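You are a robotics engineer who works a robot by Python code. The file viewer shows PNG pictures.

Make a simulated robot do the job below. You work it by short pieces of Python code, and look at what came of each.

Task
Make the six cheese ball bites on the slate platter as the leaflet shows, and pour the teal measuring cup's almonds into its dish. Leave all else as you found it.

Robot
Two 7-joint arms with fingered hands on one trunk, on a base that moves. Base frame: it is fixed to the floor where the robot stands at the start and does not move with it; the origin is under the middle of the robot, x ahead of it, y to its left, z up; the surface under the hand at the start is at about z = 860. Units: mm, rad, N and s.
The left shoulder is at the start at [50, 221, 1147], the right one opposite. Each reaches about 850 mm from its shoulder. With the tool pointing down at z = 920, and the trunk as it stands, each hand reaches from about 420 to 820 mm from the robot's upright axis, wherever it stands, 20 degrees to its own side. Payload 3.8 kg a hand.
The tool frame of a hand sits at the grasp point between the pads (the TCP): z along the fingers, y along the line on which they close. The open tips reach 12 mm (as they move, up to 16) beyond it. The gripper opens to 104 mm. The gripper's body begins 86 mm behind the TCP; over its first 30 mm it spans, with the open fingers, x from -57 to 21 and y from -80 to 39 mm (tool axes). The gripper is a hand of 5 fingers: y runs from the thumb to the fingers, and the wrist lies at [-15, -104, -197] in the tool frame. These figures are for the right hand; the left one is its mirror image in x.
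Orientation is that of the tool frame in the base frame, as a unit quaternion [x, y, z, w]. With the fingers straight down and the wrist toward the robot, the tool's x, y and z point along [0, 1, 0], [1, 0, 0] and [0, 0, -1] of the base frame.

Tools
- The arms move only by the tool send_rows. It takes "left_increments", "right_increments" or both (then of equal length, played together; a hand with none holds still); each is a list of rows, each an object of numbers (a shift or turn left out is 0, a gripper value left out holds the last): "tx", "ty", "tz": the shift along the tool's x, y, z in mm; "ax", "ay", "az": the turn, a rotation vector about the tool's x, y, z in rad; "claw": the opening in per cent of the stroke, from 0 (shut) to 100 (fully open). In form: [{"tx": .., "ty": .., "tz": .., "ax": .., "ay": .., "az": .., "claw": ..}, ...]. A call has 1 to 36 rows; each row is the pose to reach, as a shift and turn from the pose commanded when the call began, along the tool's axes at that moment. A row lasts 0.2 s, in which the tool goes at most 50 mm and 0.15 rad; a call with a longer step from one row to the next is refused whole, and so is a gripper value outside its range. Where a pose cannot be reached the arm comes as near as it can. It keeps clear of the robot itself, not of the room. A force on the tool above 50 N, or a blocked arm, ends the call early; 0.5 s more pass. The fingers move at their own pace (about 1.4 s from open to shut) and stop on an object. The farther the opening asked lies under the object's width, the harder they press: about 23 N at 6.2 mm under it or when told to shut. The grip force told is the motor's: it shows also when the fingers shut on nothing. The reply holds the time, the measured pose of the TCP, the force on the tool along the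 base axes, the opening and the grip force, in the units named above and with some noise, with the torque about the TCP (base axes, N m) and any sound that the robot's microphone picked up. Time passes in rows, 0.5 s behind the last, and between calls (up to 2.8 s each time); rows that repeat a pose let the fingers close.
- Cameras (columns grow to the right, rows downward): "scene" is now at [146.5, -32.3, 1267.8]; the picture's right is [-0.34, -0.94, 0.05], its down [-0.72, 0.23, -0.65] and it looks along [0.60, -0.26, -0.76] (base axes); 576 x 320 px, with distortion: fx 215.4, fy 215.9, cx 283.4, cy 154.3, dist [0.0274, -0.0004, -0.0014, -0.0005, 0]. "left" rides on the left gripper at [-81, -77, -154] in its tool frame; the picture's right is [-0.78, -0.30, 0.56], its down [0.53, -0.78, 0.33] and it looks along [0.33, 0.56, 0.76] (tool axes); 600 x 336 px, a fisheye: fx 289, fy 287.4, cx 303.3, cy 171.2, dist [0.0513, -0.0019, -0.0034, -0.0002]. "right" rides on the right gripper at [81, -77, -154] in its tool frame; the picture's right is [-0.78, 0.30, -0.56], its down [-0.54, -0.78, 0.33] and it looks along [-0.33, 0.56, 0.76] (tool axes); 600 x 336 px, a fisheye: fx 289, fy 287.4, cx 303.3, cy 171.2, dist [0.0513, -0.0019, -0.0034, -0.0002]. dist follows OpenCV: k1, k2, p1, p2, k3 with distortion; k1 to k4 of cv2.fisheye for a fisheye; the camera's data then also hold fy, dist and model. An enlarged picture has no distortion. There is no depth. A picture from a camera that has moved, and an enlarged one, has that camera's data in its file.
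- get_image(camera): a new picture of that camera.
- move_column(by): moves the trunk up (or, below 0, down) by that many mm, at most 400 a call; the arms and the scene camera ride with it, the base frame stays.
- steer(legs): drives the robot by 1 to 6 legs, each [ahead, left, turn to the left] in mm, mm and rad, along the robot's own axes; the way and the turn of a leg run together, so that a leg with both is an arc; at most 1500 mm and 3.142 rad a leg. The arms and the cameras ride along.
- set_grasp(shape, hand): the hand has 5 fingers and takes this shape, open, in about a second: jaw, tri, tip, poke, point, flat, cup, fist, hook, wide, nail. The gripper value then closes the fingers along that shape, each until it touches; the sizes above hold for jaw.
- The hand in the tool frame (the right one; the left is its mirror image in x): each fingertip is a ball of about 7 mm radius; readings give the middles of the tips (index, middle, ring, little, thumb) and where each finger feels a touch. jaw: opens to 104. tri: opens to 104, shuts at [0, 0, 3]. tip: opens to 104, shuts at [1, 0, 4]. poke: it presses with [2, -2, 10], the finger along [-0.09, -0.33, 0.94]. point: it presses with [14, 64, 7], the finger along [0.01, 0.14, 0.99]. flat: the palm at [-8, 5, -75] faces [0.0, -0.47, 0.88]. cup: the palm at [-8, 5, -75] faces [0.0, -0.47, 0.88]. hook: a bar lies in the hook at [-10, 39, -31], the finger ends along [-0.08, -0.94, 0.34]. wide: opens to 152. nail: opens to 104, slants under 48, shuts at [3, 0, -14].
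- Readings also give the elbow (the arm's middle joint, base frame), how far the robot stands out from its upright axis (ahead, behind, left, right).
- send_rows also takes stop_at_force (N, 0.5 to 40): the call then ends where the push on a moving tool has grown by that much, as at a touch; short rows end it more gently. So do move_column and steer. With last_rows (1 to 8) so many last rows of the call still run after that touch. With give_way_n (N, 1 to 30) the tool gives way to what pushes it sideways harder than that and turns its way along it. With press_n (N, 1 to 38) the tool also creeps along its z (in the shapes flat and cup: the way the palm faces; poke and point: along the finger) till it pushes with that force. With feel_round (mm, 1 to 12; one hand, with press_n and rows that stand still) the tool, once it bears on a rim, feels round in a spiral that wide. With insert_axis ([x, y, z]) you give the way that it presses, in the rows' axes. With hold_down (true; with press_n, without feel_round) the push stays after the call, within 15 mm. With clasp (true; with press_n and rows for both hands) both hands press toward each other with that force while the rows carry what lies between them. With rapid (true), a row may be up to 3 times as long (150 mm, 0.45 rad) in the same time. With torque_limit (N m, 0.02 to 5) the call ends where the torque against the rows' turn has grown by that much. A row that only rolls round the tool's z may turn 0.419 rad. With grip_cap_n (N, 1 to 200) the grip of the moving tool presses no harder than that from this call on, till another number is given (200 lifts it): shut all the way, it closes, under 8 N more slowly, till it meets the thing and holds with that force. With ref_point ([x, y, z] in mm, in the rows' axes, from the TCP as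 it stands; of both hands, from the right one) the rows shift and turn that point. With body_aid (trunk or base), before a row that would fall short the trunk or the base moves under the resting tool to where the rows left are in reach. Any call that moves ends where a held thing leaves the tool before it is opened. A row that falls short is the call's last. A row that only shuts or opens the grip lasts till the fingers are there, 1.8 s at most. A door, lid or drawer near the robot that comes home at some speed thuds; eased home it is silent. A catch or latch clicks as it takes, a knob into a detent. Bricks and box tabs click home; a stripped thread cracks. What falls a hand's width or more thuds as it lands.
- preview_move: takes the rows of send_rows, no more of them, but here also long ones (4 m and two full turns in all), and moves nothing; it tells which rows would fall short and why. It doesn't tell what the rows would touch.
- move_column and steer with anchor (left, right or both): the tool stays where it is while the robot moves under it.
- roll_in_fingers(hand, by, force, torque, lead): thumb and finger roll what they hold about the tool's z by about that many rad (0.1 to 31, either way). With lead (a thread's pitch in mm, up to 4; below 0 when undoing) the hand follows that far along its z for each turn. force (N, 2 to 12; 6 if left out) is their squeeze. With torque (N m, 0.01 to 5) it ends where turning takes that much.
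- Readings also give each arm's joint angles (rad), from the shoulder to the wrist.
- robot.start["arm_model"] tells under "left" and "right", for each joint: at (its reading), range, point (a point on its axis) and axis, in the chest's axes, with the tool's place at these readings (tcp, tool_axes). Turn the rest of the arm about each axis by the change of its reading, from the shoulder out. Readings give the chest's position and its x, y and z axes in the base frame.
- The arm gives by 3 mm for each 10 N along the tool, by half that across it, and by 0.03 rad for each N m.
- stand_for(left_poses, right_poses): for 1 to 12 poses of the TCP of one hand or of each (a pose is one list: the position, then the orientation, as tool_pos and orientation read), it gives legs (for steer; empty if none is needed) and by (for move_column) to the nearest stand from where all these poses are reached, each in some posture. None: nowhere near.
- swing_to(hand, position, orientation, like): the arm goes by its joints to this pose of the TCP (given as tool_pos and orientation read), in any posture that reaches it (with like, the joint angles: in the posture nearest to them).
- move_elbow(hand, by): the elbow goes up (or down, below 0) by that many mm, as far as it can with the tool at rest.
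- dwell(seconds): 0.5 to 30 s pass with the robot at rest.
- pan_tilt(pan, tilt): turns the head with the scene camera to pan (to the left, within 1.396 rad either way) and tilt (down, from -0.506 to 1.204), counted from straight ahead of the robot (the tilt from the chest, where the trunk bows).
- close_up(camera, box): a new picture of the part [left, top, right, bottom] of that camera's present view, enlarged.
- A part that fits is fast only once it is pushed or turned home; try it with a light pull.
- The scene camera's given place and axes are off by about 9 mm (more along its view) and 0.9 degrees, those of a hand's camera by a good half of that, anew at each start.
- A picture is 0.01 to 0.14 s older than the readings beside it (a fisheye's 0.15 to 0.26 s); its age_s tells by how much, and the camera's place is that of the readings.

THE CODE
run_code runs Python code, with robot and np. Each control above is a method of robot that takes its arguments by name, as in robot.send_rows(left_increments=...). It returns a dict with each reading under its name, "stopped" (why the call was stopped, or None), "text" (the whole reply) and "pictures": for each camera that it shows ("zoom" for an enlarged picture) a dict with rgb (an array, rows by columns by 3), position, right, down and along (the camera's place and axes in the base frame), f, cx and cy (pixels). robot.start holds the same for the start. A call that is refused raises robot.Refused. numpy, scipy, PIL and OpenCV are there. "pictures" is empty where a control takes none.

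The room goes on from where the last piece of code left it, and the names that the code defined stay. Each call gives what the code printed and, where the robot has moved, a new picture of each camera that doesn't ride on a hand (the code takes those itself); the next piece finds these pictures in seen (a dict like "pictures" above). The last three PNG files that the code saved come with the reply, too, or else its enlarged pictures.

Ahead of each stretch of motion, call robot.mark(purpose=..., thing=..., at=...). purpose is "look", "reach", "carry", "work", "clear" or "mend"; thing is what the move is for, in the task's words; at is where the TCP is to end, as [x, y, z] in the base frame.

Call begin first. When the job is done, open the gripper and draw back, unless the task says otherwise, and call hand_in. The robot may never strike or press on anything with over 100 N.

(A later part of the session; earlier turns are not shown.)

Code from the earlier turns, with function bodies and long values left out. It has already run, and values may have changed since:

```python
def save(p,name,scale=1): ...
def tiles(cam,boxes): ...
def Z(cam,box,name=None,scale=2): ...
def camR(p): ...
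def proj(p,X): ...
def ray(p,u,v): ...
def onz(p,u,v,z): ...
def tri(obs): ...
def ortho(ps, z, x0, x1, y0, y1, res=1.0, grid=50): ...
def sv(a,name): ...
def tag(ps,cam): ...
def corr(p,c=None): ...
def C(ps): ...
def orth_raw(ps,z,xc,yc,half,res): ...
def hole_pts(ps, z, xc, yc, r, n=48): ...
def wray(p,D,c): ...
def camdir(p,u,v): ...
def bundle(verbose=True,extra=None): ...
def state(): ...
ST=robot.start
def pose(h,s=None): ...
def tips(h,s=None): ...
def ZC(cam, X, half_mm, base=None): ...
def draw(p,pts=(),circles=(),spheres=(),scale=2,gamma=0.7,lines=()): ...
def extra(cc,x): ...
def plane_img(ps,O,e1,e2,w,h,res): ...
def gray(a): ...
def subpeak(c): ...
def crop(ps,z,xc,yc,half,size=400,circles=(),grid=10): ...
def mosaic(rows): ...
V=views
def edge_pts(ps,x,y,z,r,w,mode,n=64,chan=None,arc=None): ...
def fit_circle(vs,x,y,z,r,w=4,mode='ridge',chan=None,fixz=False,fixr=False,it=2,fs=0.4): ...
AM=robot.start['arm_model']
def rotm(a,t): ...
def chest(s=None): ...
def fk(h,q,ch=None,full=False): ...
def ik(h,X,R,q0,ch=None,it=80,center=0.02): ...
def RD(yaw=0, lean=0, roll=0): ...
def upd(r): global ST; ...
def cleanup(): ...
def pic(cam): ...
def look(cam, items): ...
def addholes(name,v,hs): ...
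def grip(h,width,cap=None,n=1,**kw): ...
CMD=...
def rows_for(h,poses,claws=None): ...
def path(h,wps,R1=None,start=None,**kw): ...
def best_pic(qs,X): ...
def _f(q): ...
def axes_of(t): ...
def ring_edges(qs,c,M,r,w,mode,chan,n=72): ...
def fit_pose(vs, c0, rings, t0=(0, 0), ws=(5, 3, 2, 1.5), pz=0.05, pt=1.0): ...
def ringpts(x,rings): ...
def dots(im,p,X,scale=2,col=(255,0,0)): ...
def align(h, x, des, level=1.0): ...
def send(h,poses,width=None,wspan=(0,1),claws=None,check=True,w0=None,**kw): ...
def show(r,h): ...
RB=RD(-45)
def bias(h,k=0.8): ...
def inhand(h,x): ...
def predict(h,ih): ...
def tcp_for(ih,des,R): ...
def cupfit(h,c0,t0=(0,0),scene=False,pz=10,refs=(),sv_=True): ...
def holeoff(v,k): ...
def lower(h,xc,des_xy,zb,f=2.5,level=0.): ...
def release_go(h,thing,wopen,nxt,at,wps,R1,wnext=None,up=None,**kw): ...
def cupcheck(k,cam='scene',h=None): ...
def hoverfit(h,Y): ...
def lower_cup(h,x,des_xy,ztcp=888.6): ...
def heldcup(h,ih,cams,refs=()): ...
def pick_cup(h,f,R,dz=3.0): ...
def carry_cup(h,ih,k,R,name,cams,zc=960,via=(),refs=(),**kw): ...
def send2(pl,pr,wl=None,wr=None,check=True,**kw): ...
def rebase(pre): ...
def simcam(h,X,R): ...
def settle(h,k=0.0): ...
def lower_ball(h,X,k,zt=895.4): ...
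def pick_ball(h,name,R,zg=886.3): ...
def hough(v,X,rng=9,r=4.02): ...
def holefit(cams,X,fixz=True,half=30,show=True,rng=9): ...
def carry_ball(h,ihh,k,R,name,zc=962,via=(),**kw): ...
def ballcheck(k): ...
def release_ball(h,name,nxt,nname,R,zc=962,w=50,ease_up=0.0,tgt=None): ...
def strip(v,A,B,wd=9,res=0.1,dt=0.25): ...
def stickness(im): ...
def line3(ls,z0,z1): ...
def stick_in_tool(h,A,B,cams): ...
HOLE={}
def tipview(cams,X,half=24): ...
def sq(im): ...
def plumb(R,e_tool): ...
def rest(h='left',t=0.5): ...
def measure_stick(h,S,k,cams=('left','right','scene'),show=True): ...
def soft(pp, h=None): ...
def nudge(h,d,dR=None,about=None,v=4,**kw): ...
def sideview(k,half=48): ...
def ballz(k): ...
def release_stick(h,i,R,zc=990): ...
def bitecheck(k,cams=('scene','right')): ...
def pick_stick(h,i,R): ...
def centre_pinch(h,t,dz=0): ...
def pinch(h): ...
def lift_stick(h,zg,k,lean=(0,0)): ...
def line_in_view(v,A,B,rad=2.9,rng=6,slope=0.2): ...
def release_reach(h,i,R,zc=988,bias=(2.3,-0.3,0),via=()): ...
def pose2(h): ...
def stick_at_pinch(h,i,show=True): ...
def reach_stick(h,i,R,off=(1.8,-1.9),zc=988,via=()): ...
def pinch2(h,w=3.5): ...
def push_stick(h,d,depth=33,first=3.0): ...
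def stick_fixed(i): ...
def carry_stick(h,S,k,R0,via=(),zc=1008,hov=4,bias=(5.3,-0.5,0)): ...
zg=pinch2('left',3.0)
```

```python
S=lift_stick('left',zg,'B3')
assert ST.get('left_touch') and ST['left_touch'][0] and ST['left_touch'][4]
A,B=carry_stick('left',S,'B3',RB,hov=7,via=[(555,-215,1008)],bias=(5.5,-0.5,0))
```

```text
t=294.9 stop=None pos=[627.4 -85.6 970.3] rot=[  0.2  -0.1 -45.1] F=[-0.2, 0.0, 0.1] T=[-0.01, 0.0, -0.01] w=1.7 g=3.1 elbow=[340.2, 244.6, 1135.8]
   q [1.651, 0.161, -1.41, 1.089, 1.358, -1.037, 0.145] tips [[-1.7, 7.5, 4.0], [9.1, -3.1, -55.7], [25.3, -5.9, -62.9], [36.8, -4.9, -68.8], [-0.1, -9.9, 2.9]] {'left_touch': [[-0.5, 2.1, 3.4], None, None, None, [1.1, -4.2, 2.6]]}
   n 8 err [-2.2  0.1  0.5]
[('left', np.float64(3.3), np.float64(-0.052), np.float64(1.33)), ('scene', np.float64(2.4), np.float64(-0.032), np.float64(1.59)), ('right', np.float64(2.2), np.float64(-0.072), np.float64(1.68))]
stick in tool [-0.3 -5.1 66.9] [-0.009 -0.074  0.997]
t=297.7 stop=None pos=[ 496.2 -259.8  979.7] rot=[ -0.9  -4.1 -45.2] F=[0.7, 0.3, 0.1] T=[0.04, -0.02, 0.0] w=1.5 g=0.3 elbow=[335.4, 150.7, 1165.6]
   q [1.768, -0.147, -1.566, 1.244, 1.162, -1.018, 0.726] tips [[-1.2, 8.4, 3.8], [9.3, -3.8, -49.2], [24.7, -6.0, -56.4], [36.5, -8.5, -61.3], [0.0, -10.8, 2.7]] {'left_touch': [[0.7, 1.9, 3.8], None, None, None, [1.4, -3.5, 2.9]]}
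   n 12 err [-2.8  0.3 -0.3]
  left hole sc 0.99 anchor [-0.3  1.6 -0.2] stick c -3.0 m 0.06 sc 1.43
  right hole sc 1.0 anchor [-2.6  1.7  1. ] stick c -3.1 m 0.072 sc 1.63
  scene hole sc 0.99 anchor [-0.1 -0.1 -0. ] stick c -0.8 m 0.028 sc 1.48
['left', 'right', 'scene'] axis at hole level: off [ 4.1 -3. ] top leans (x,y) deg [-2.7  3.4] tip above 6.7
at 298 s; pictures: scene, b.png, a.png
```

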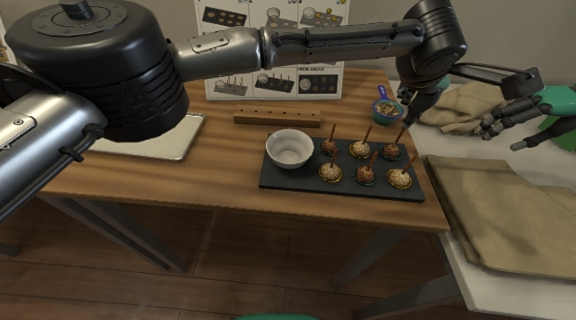

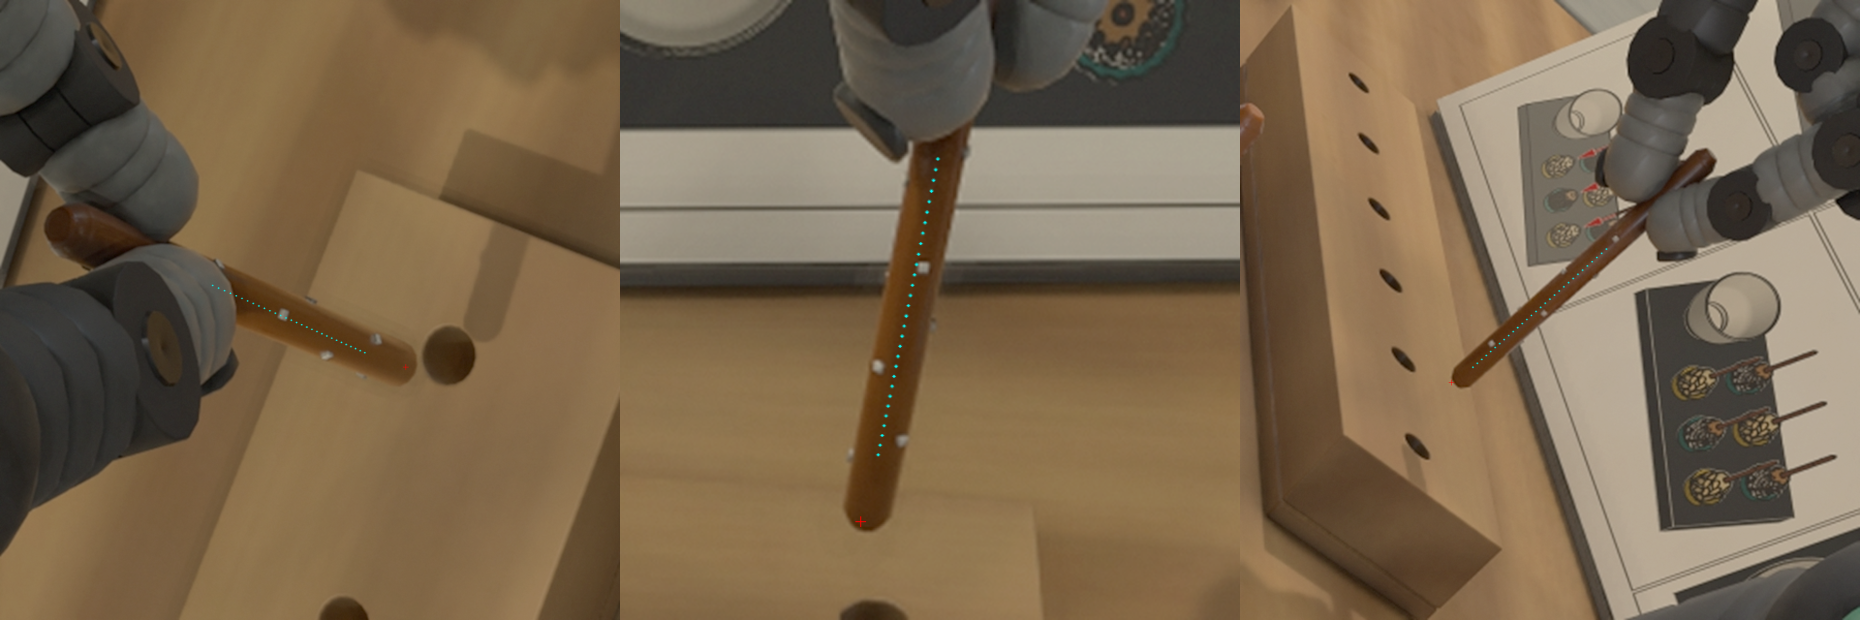

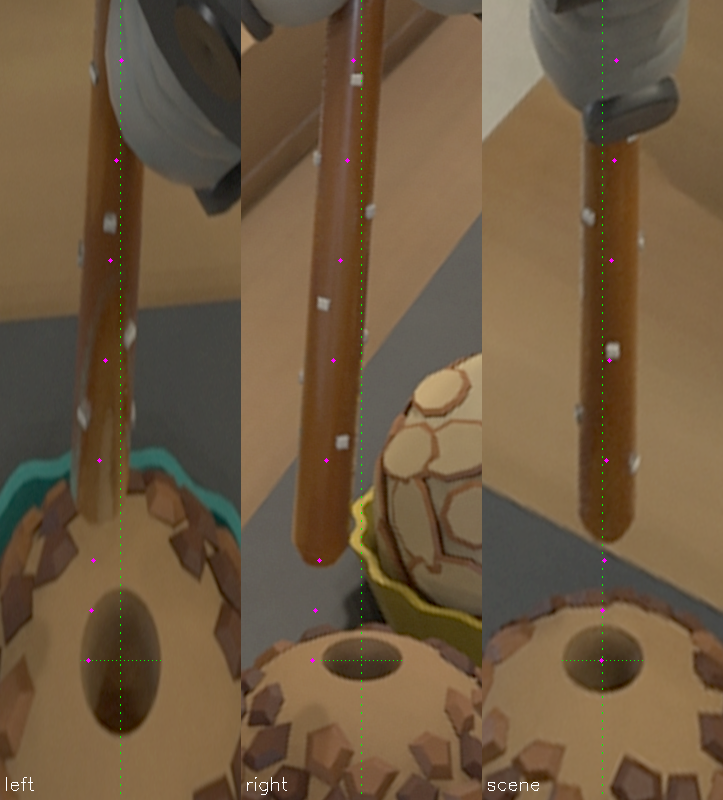

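```python
p,R=pose('left'); e=(A-B)/np.linalg.norm(A-B); tip=A-e*9.3
S=(R.inv().apply(tip-p),R.inv().apply(e)); print(S)
robot.mark(purpose='work',thing='pretzel stick',at=[495,-259,973])
R1=plumb(R,S[1]); dR=R1*R.inv(); print(np.degrees(dR.as_rotvec()))
d=HOLE['B3']-tip; d[2]=-6.0; print(d)
nudge('left',d*np.array([0.95,0.95,1]),dR=dR,about=tip,v=3)
A,B=measure_stick('left',S,'B3')
```

```text
(array([-1.3852, -2.4283, 64.5021]), array([-0.0201,  0.0046,  0.9998]))
[ 3.3502  2.6908 -0.    ]
[-3.6398  2.4892 -6.    ]
t=299.1 stop=None pos=[ 494.8 -259.3  973.9] rot=[  1.   -0.3 -45.3] F=[0.8, -0.2, -0.2] T=[-0.01, 0.02, -0.03] w=1.5 g=0.5 elbow=[329.8, 129.6, 1162.9]
   q [1.763, -0.201, -1.555, 1.148, 1.227, -1.068, 0.648] tips [[-1.2, 8.4, 3.8], [9.3, -3.8, -49.2], [24.7, -6.0, -56.4], [36.5, -8.5, -61.3], [0.0, -10.8, 2.7]] {'left_touch': [[1.1, 2.2, 3.6], None, None, None, [0.1, -4.5, 3.4]]}
   n 6 err [-3.8  2.2 -0. ]
  left hole sc 0.86 anchor [-0.6  2.  -0.2] stick c -3.0 m 0.0 sc 1.29
  right hole sc 1.0 anchor [-2.4  1.6  0.9] stick c -4.0 m 0.004 sc 1.46
  scene hole sc 0.91 anchor [ 0.1 -0.1  0.2] stick c -0.5 m 0.0 sc 1.55
['left', 'right', 'scene'] axis at hole level: off [0.1 0.4] top leans (x,y) deg [-0.2  0.3] tip above 3.5
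at 299 s; pictures: scene, a.png
```

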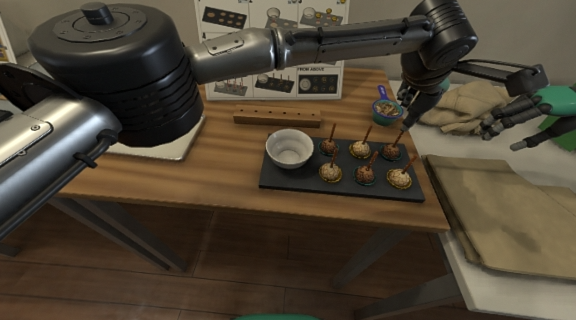

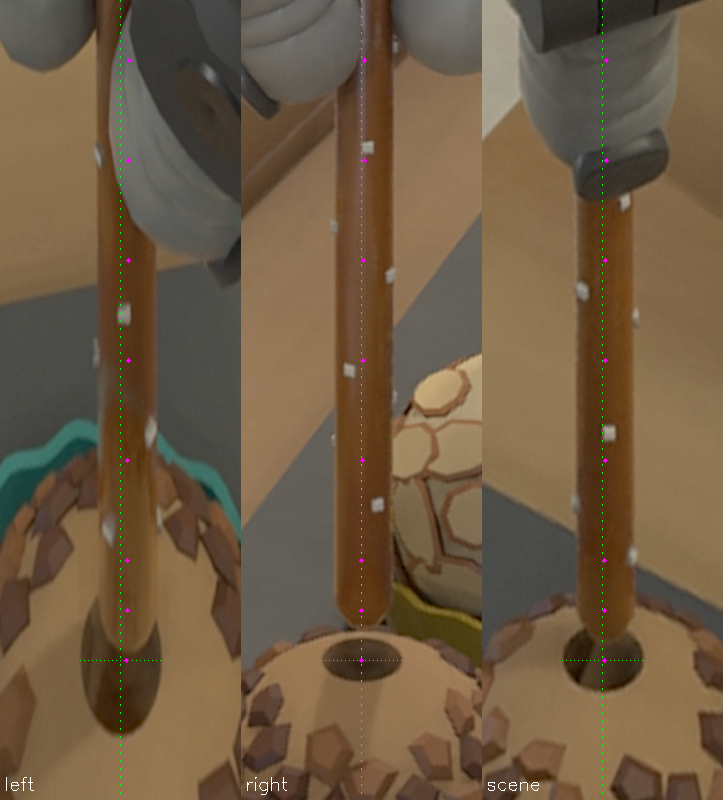

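```python
r=push_stick('left',(0,-0.2),depth=27,first=2.5)
bitecheck('B3')
```

```text
t=301.3 stop=None pos=[ 495.  -261.5  946. ] rot=[  1.   -0.3 -45.2] F=[0.5, -0.1, 0.1] T=[-0.03, -0.01, -0.01] w=2.1 g=0.5 elbow=[330.3, 132.3, 1146.8]
   q [1.717, -0.202, -1.585, 1.147, 1.189, -1.033, 0.663] tips [[-1.8, 7.0, 4.2], [9.3, -3.8, -49.2], [24.7, -6.0, -56.4], [36.5, -8.5, -61.3], [-0.1, -10.2, 3.6]] {}
   n 9 err [-3.6  0.2 -0.9]
heard None [0.5, -0.1, 0.1]
at 301 s; pictures: scene, c.png
```

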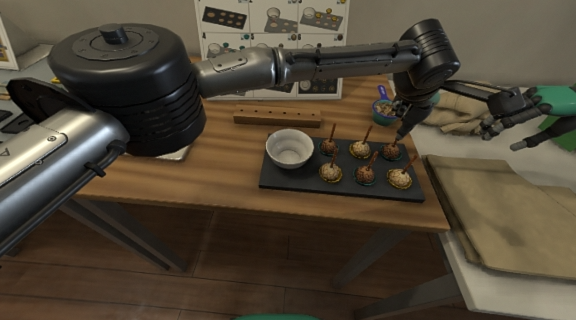

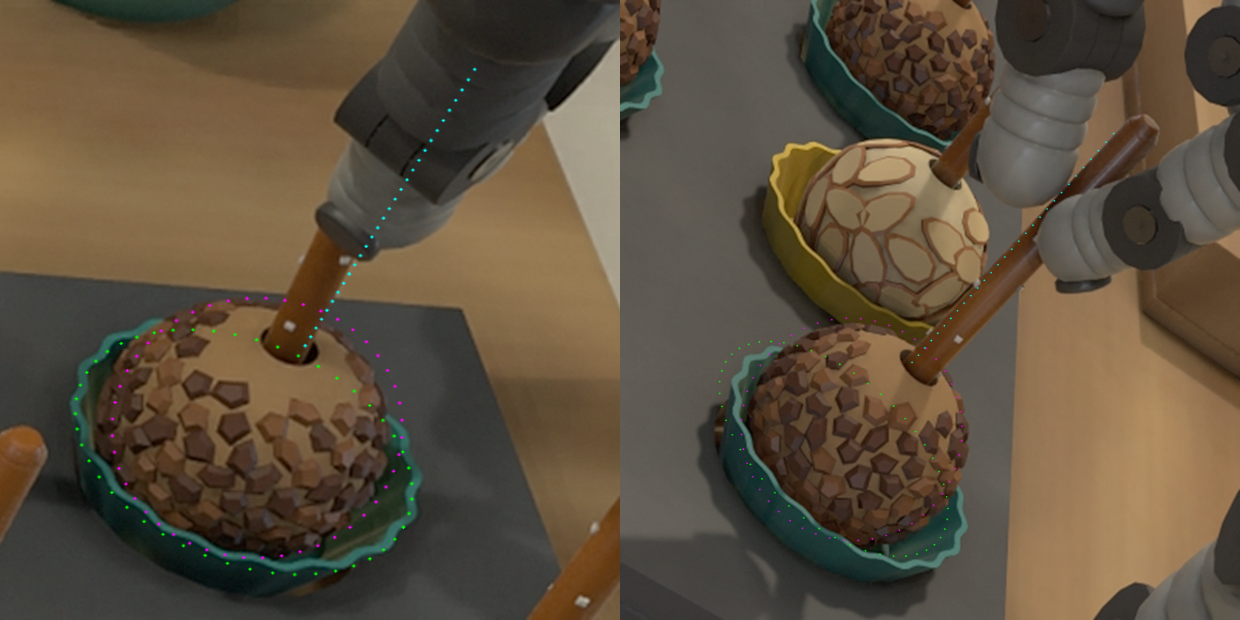

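```python
robot.mark(purpose='mend',thing='pretzel stick',at=[497,-258,950])
grip('left',17)
def stick_in_ball(h,k):
    p,R=pose(h)
    ls,vs=stick_in_tool(h,HOLE[k]+[0,0,4],HOLE[k]+[0,0,28],['left','scene','right'])
    x,_=fk(h,np.array(ST[h+'_joint angles'])); pm=0.35*p+0.65*x
    for l in ls:
        if l['cam']=='right': l['o']=l['o']+np.array([-2.4,1.6,0.9])
    A,B=line3([l for l in ls if l['sc']>1.1],906,pm[2]-3.5); t=R.inv().apply(B-pm)
    print('stick',A.round(1),B.round(1),'in tool',t.round(1),'(reading',R.inv().apply(B-p).round(1),'fk',R.inv().apply(B-x).round(1),')')
    ims=[]
    for c in ('left','scene','right'):
        u=look(c,[(pose(h)[0]-[0,0,10],32)]); ims.append(sq(draw(u[1],lines=[(A,B)],spheres=[(x,7) for x in tips(h)[[0,4]]])))
    sv(np.hstack(ims),'b.png'); cleanup(); return A,B,t
A,B,t=stick_in_ball('left','B3')
```

```text
t=302.1 stop=None pos=[ 494.7 -261.7  946.3] rot=[  1.   -0.5 -45.2] F=[-0.3, -0.4, -0.8] T=[0.03, 0.01, -0.04] w=15.5 g=0.3 elbow=[329.9, 132.1, 1148.1]
   q [1.717, -0.202, -1.585, 1.147, 1.189, -1.033, 0.663] tips [[0.9, 15.1, 4.0], [8.9, -3.0, -46.8], [23.4, -6.9, -55.2], [36.5, -8.5, -61.3], [-0.1, -16.2, 2.5]] {'left_mean force': [0.2, 0.08, 0.05]}
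[('left', np.float64(-1.4), np.float64(-0.064), np.float64(1.13)), ('scene', np.float64(-0.4), np.float64(-0.024), np.float64(0.86)), ('right', np.float64(-2.7), np.float64(0.004), np.float64(1.58))]
stick [ 493.4 -259.6  906. ] [ 492.2 -261.9  942.6] in tool [-2.5 -1.7  3.5] (reading [-2.  -1.6  3.7] fk [-2.8 -1.8  3.3] )
at 302 s; pictures: scene, b.png
```

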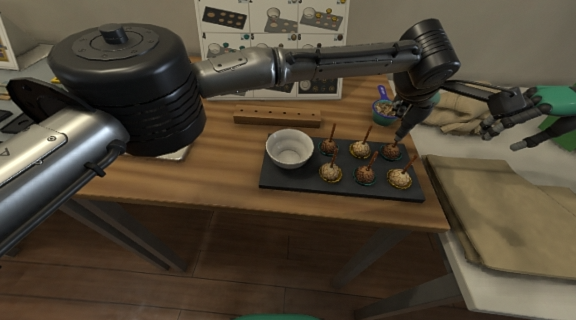

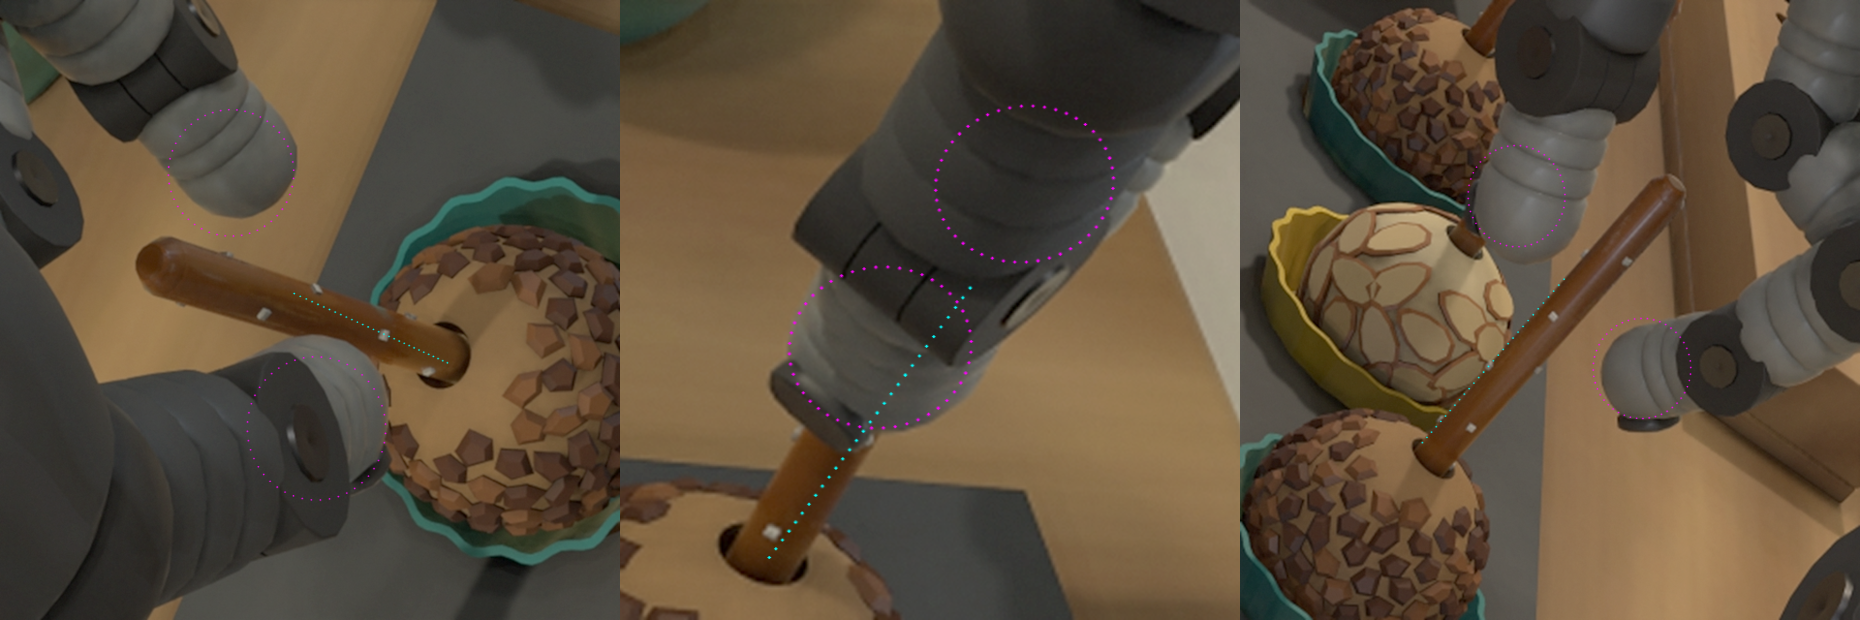

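```python
nudge('left',[0.5,1.6,1.5],v=6)
A,B,t=stick_in_ball('left','B3')
```

```text
t=302.8 stop=None pos=[ 496.9 -259.5  947.7] rot=[  1.   -0.5 -45.2] F=[0.3, -0.6, -0.4] T=[0.01, -0.02, 0.0] w=15.5 g=0.1 elbow=[328.2, 132.5, 1150.1]
   q [1.719, -0.197, -1.583, 1.154, 1.189, -1.035, 0.663] tips [[0.9, 15.1, 4.0], [8.9, -3.0, -46.8], [23.4, -6.9, -55.2], [36.5, -8.5, -61.3], [-0.1, -16.2, 2.5]] {}
   n 3 err [-2.2  0.6 -0.7]
[('left', np.float64(-0.0), np.float64(-0.016), np.float64(1.39)), ('scene', np.float64(-0.2), np.float64(0.008), np.float64(0.87)), ('right', np.float64(-2.8), np.float64(0.008), np.float64(1.58))]
stick [ 493.8 -259.   906. ] [ 493.2 -259.6  944. ] in tool [-1.7 -2.1  3.5] (reading [-2.7 -2.5  3.6] fk [-1.2 -1.9  3.4] )
at 303 s; pictures: scene, b.png
```

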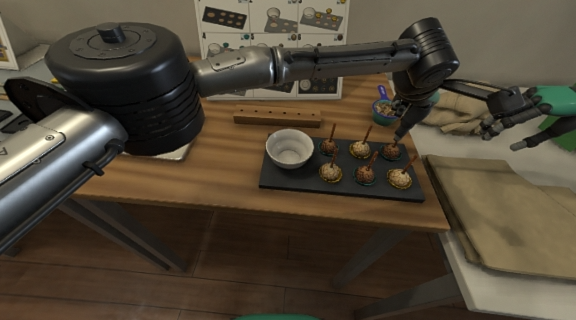

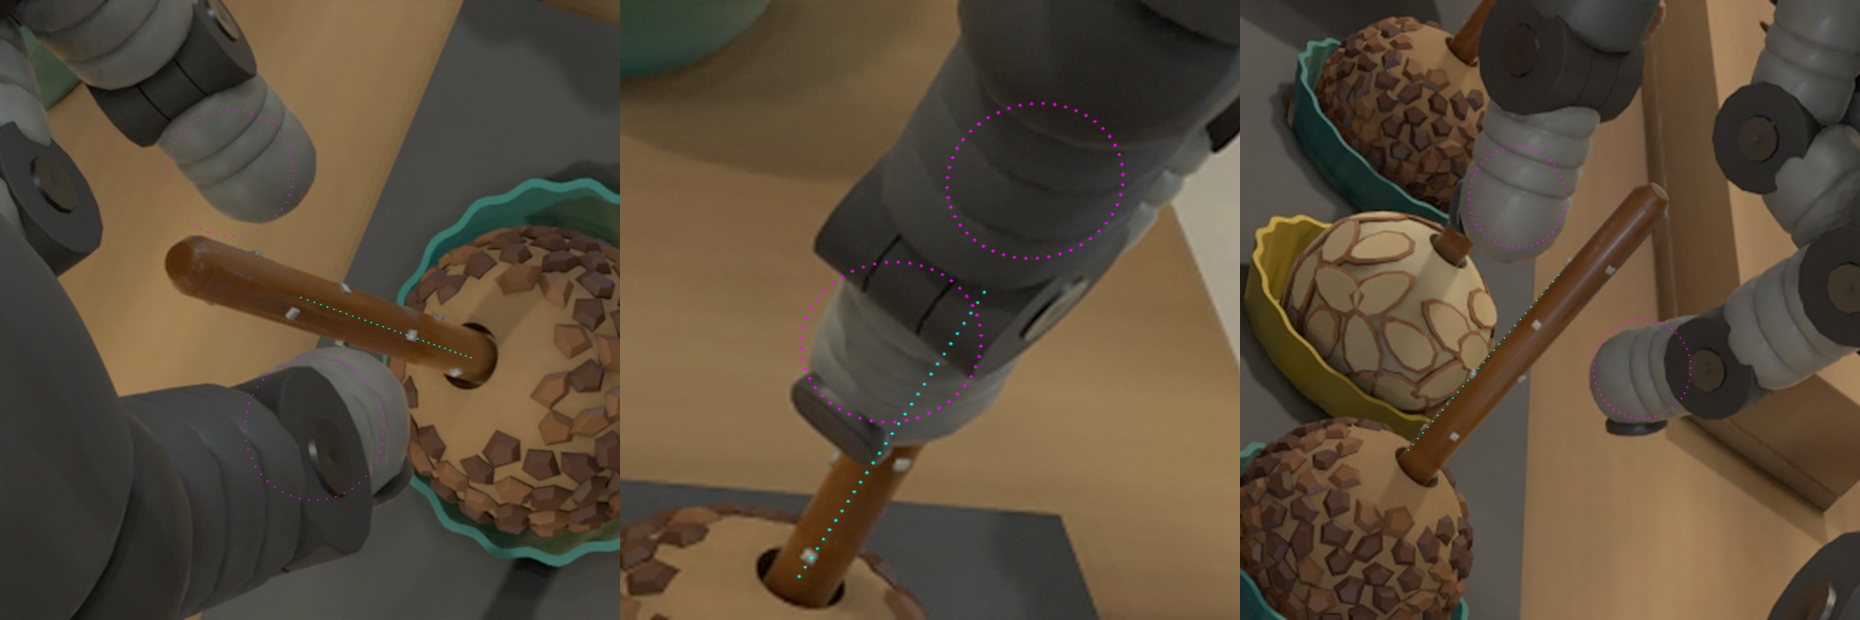

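```python
robot.mark(purpose='work',thing='pretzel stick',at=[497,-259,943])
r=grip('left',1.5,cap=8)
if r.get('left_touch') and r['left_touch'][0] and r['left_touch'][4]:
    c,R=CMD['left']
    r=send('left',[(c+[0,0,-z],R) for z in (2,4,6,8)],stop_at_force=2.2)
    print('heard',r.get('heard'))
bitecheck('B3')
```

```text
t=304.4 stop=None pos=[ 496.8 -259.7  947.7] rot=[  1.   -0.5 -45.3] F=[0.3, 0.6, -0.9] T=[0.01, -0.03, -0.02] w=3.1 g=7.9 elbow=[328.2, 132.5, 1150.1]
   q [1.719, -0.197, -1.583, 1.154, 1.189, -1.035, 0.663] tips [[-2.1, 8.3, 4.4], [9.5, -2.5, -53.8], [24.1, -7.6, -60.4], [35.9, -8.4, -66.8], [0.0, -7.8, 2.0]] {'left_mean force': [0.21, -0.04, 0.18], 'left_touch': [[0.2, 3.5, 4.7], None, None, None, [0.1, -2.1, 2.8]]}
t=305.6 stop=stopped in row 4 (left hand): the force on the tool changed by as much as was asked; the commanded pose now lies on the row's line, as far along as the tool got pos=[ 497.6 -260.1  946.3] rot=[  1.   -0.5 -45.2] F=[-0.5, -0.2, 0.8] T=[-0.01, -0.01, 0.0] w=3.1 g=8.2 elbow=[328.1, 135.7, 1147.1]
   q [1.714, -0.195, -1.585, 1.155, 1.183, -1.033, 0.665] tips [[-2.1, 8.3, 4.4], [8.4, -2.0, -59.0], [25.4, -4.1, -65.5], [37.1, -4.8, -69.6], [0.0, -7.8, 2.0]] {'left_touch': [[-0.2, 2.8, 3.8], None, None, None, [-1.0, -1.9, 2.5]], 'heard': 'snap'}
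   n 4 err [-1.5 -0.   5.9]
heard snap
at 306 s; pictures: scene, c.png
```

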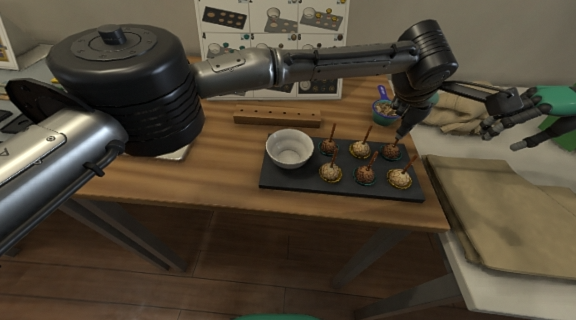

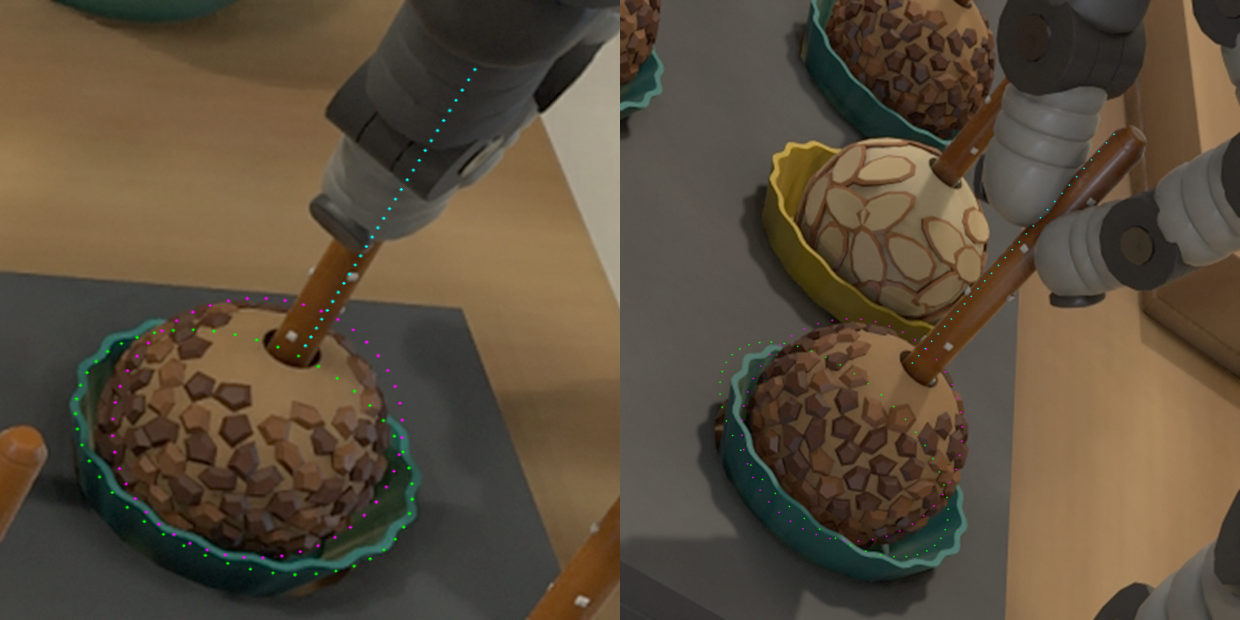

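```python
robot.mark(purpose='work',thing='pretzel stick',at=[498,-262,950])
r=nudge('left',[0.5,-1.8,3.5]); print(r['left_wrist_force'])
bitecheck('B3')
```

```text
t=306.5 stop=None pos=[ 496.1 -261.4  949.1] rot=[  1.   -0.5 -45.2] F=[0.2, 0.3, -0.3] T=[-0.01, -0.04, 0.0] w=3.2 g=7.9 elbow=[327.6, 133.7, 1148.9]
   q [1.717, -0.202, -1.58, 1.148, 1.187, -1.038, 0.661] tips [[-2.1, 8.3, 4.4], [8.4, -2.0, -59.0], [25.4, -4.1, -65.5], [37.1, -4.8, -69.6], [-0.8, -8.3, 3.4]] {'left_touch': [[-1.5, 2.9, 3.8], None, None, None, [0.2, -1.5, 3.3]]}
   n 4 err [-3.5  0.5 -0.7]
[0.2, 0.3, -0.3]
at 307 s; pictures: scene, c.png
```

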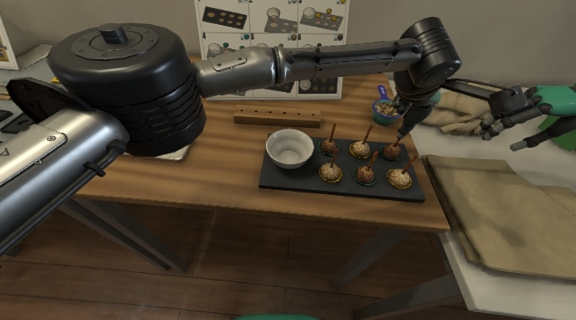

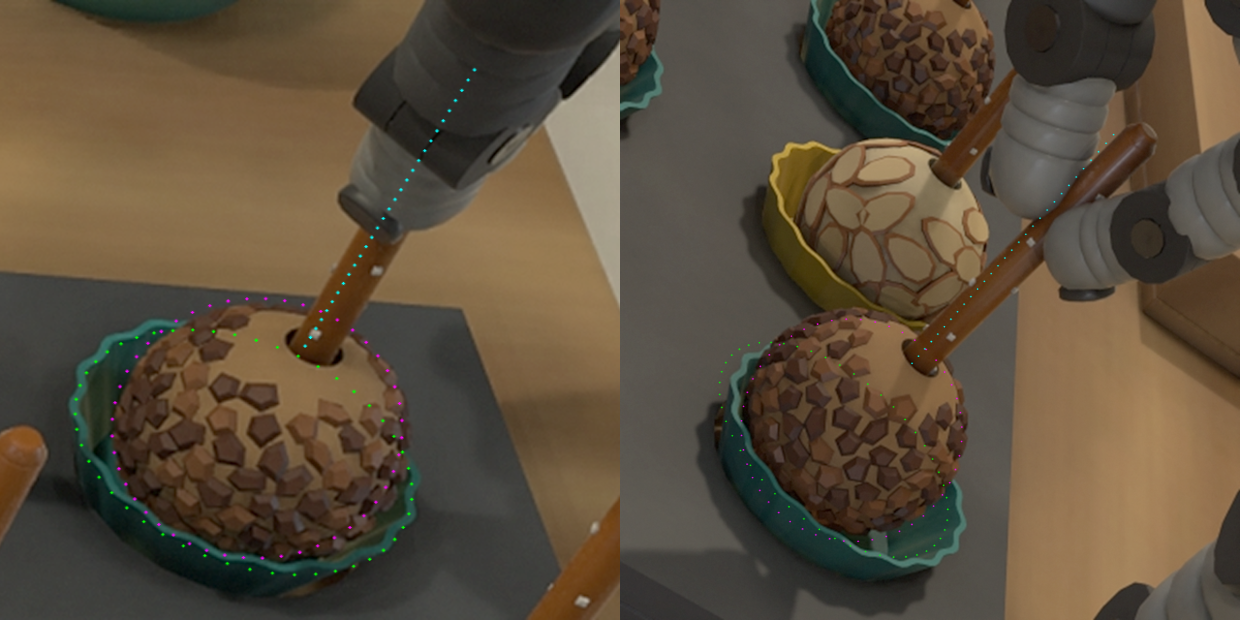

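```python
robot.mark(purpose='carry',thing='cheese ball bite',at=[497,-261,945])
r=send('left',path('left',[CMD['left'][0]+[0.6,0,-5]],None,v=2.5,ease=1),stop_at_force=1.8)
robot.mark(purpose='clear',thing='pretzel stick',at=[497,-261,990])
grip('left',24)
bitecheck('B3')
```

```text
t=308.1 stop=stopped in row 4 (left hand): the force on the tool changed by as much as was asked; the commanded pose now lies on the row's line, as far along as the tool got pos=[ 496.4 -262.1  946.3] rot=[  1.   -0.5 -45.3] F=[0.2, 1.2, 0.2] T=[-0.04, 0.0, 0.0] w=3.6 g=7.9 elbow=[328.6, 134.0, 1147.2]
   q [1.71, -0.206, -1.58, 1.14, 1.182, -1.035, 0.658] tips [[-2.1, 8.3, 4.4], [8.4, -2.0, -59.0], [25.4, -4.1, -65.5], [37.1, -4.8, -69.6], [-0.7, -7.4, 2.3]] {'left_touch': [[-1.3, 3.5, 4.2], None, None, None, [-0.9, -2.0, 3.6]]}
   n 4 err [-3.8 -0.2  1.5]
t=309.8 stop=None pos=[ 496.4 -262.1  946. ] rot=[  1.   -0.5 -45.2] F=[-0.2, 0.3, -0.1] T=[0.0, -0.01, -0.01] w=22.9 g=0.1 elbow=[328.6, 134.0, 1147.2]
   q [1.71, -0.204, -1.58, 1.141, 1.182, -1.033, 0.658] tips [[-0.9, 18.9, 4.1], [8.0, -4.5, -48.2], [24.3, -7.2, -55.4], [35.6, -7.9, -61.8], [0.2, -20.1, 2.8]] {'left_mean force': [-0.01, 0.12, 0.45]}
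at 310 s; pictures: scene, c.png
```

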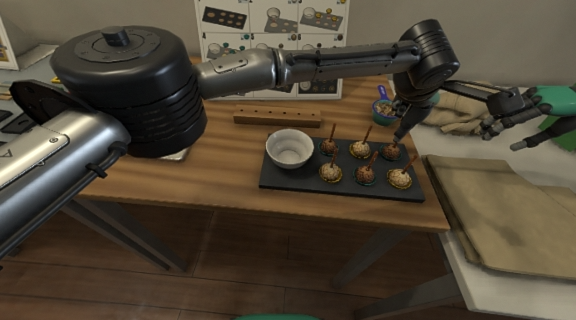

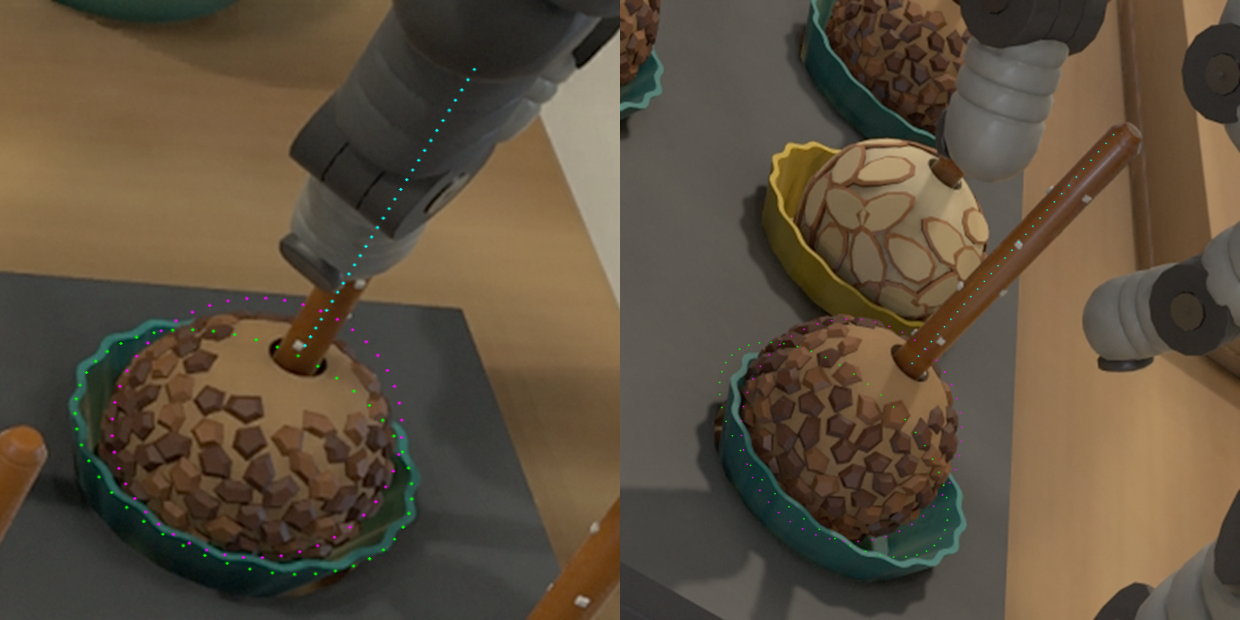

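```python
MC=np.array([643,-292,903.])
ims=[]
for c in ('left','right','scene'):
    v=look(c,[(MC+[15,0,-15],85)])
    if len(v)>1: ims.append(sq(draw(v[1],circles=[(MC,41.5),(MC-[0,0,42],30)])))
sv(np.hstack(ims),'a.png')
sv(np.hstack([pic('left')['rgb'],pic('right')['rgb']]),'b.png')
print(V.keys())
print(AM['right'])
```

```text
dict_keys(['P0', 'P1', 'L0', 'R0', 'L1', 'P2', 'P3', 'L2', 'P4', 'R1', 'P5', 'R2', 'P6', 'L3', 'P7'])
{'at': [0.61959, 1.93156, -0.30456, 2.07956, 1.68128, -0.98838, 0.4496], 'range': [[-1.15192, 2.96706], [-0.40143, 2.56563], [-2.56563, 2.56563], [0.03491, 2.51327], [-2.86234, 2.86234], [-2.00713, 2.00713], [-3.00197, 3.00197]], 'point': [[39.7, -152.0, 0.2], [39.7, -221.0, 0.3], [21.7, -303.0, 25.4], [7.6, -497.3, 93.8], [112.5, -484.9, 121.1], [317.7, -403.8, 153.3], [356.7, -403.8, 114.5]], 'axis': [[0.0, -1.0, 0.0001], [-0.814, 0.0, -0.5809], [-0.205, -0.9356, 0.2873], [-0.2745, 0.3368, 0.9007], [0.9203, 0.3634, 0.1446], [0.3072, -0.9005, 0.3079], [0.7084, 0.0003, -0.7058]], 'slides': [False, False, False, False, False, False, False], 'tcp': [448.9, -388.8, -27.2], 'tool_axes': [[-0.0005, 1.0, -0.0001], [0.99, 0.0005, 0.141], [0.141, 0.0, -0.99]]}
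at 310 s; pictures: a.png, b.png
```

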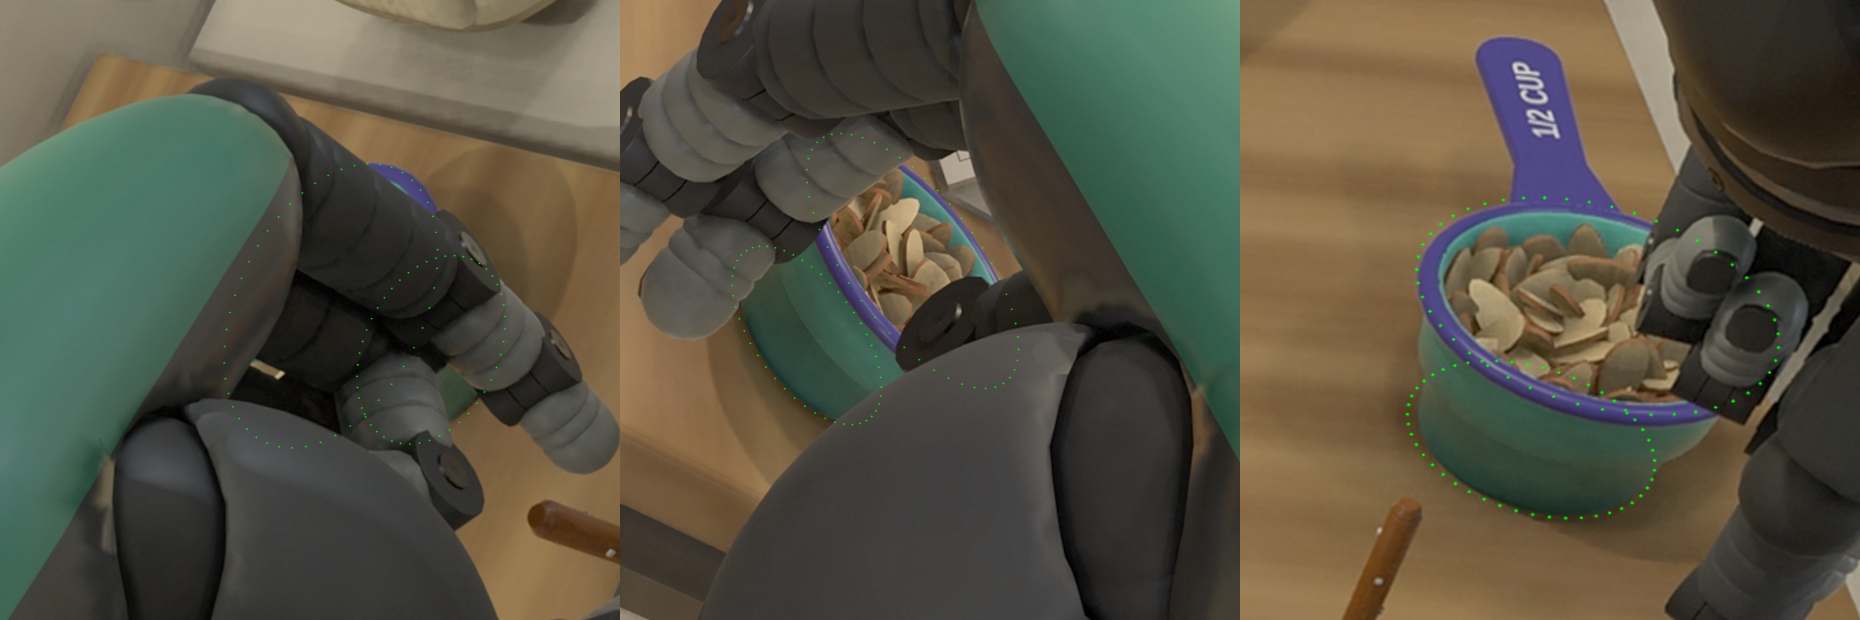

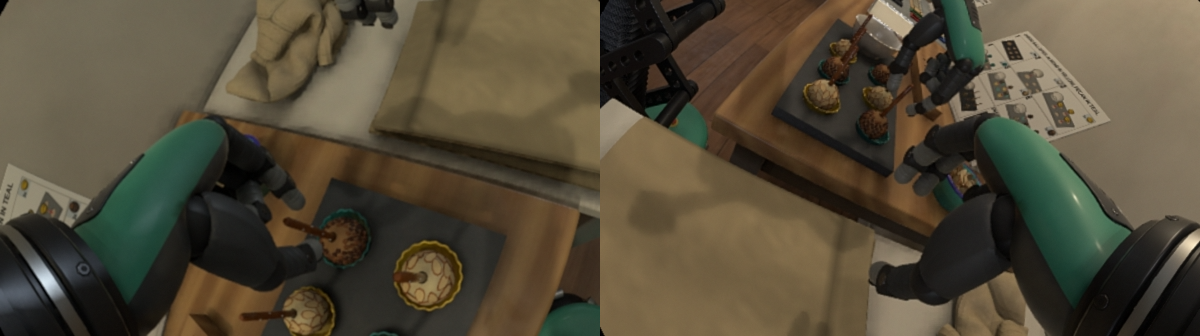

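```python
DISH=np.array([476.8,-16.9,921.])
ql=np.array(ST['left_joint angles'])
for X,R in [((480,300,965),RD(-78,-18)),((520,300,960),RD(-70,-20)),((520,290,955),RD(-60,-25)),((500,300,950),RD(-60,-35)),((540,280,950),RD(-50,-30))]:
    X=np.array(X,float); q,e1,e2,m,P=ik('left',X,R,ql)
    cp=X+R.apply([-81,-77,-154]); ax=R.apply([[-0.78,-0.30,0.56],[0.53,-0.78,0.33],[0.33,0.56,0.76]])
    out=[]
    for T in (DISH,DISH+[30,-30,60],MC):
        d=ax@(T-cp); th=np.arctan2(np.hypot(d[0],d[1]),d[2]); out.append((np.array([303,171])+289*th*d[:2]/np.hypot(d[0],d[1])).round())
    print(X,'cam',cp.round(),'q',q.round(2),round(e1,1),round(m,2),'elbow',P[3].round(),out)
```

```text
[480. 300. 965.] cam [ 376.  401. 1088.] q [ 1.46  1.36 -1.35  1.59  2.44 -1.21 -1.34] 0.0 0.42 elbow [ 135.  501. 1130.] [array([333.,  58.]), array([295.,  34.]), array([280.,  53.])]
[520. 300. 960.] cam [ 401.  390. 1078.] q [ 1.4   1.3  -1.3   1.51  2.42 -1.1  -1.28] 0.0 0.44 elbow [ 150.  495. 1122.] [array([382.,  35.]), array([343.,   7.]), array([323.,  30.])]
[520. 290. 955.] cam [ 382.  366. 1062.] q [ 1.32  1.41 -1.29  1.67  2.5  -0.85 -1.25] 0.0 0.37 elbow [ 121.  504. 1124.] [array([422.,  36.]), array([383.,   2.]), array([369.,  24.])]
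[500. 300. 950.] cam [ 354.  391. 1032.] q [ 0.69  1.47 -0.75  1.69  2.77 -0.84 -1.54] 0.0 0.09 elbow [  92.  509. 1115.] [array([426.,  62.]), array([390.,  31.]), array([386.,  57.])]
[540. 280. 950.] cam [ 386.  338. 1045.] q [ 1.24  1.43 -1.28  1.75  2.55 -0.59 -1.23] 0.0 0.31 elbow [ 113.  506. 1122.] [array([475.,  32.]), array([434.,  -7.]), array([422.,  17.])]
at 310 s; pictures: none, as the robot has not moved
```

```python
LPARK=(np.array([480,300,965.]),RD(-78,-25))
q,e1,e2,m,P=ik('left',LPARK[0],LPARK[1],ql); print(q.round(2),m)
c=CMD['left'][0]
pp=path('left',[(c[0],c[1],1005),(500,150,1005),LPARK[0]],LPARK[1],blend=30,v=45,rspan=(0.35,1))
robot.mark(purpose='clear',thing='cheese ball bites',at=[480,300,965])
r=send('left',pp,width=60,wspan=(0.3,0.7))
sv(np.hstack([pic('left')['rgb'],pic('right')['rgb']]),'b.png')
v=look('scene',[((465,-140,900),190)]); sv(draw(v[1]),'a.png')
bitecheck('B3')
```

```text
[ 1.22  1.36 -1.13  1.55  2.54 -1.22 -1.43] 0.322042635252326
t=313.5 stop=None pos=[479.6 299.7 966.7] rot=[-17.  -20.9 -76.7] F=[0.0, 0.1, 0.4] T=[0.02, 0.01, 0.03] w=60.4 g=0.2 elbow=[128.3, 501.9, 1116.4]
   q [1.178, 1.36, -1.089, 1.546, 2.531, -1.227, -1.429] tips [[-0.1, 37.8, 4.3], [7.7, -3.2, -46.5], [24.3, -7.2, -55.4], [35.6, -7.9, -61.8], [-0.3, -38.0, 3.4]] {}
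   n 16 err [-0.4 -0.3  1.7]
at 314 s; pictures: scene, b.png, a.png, c.png
```

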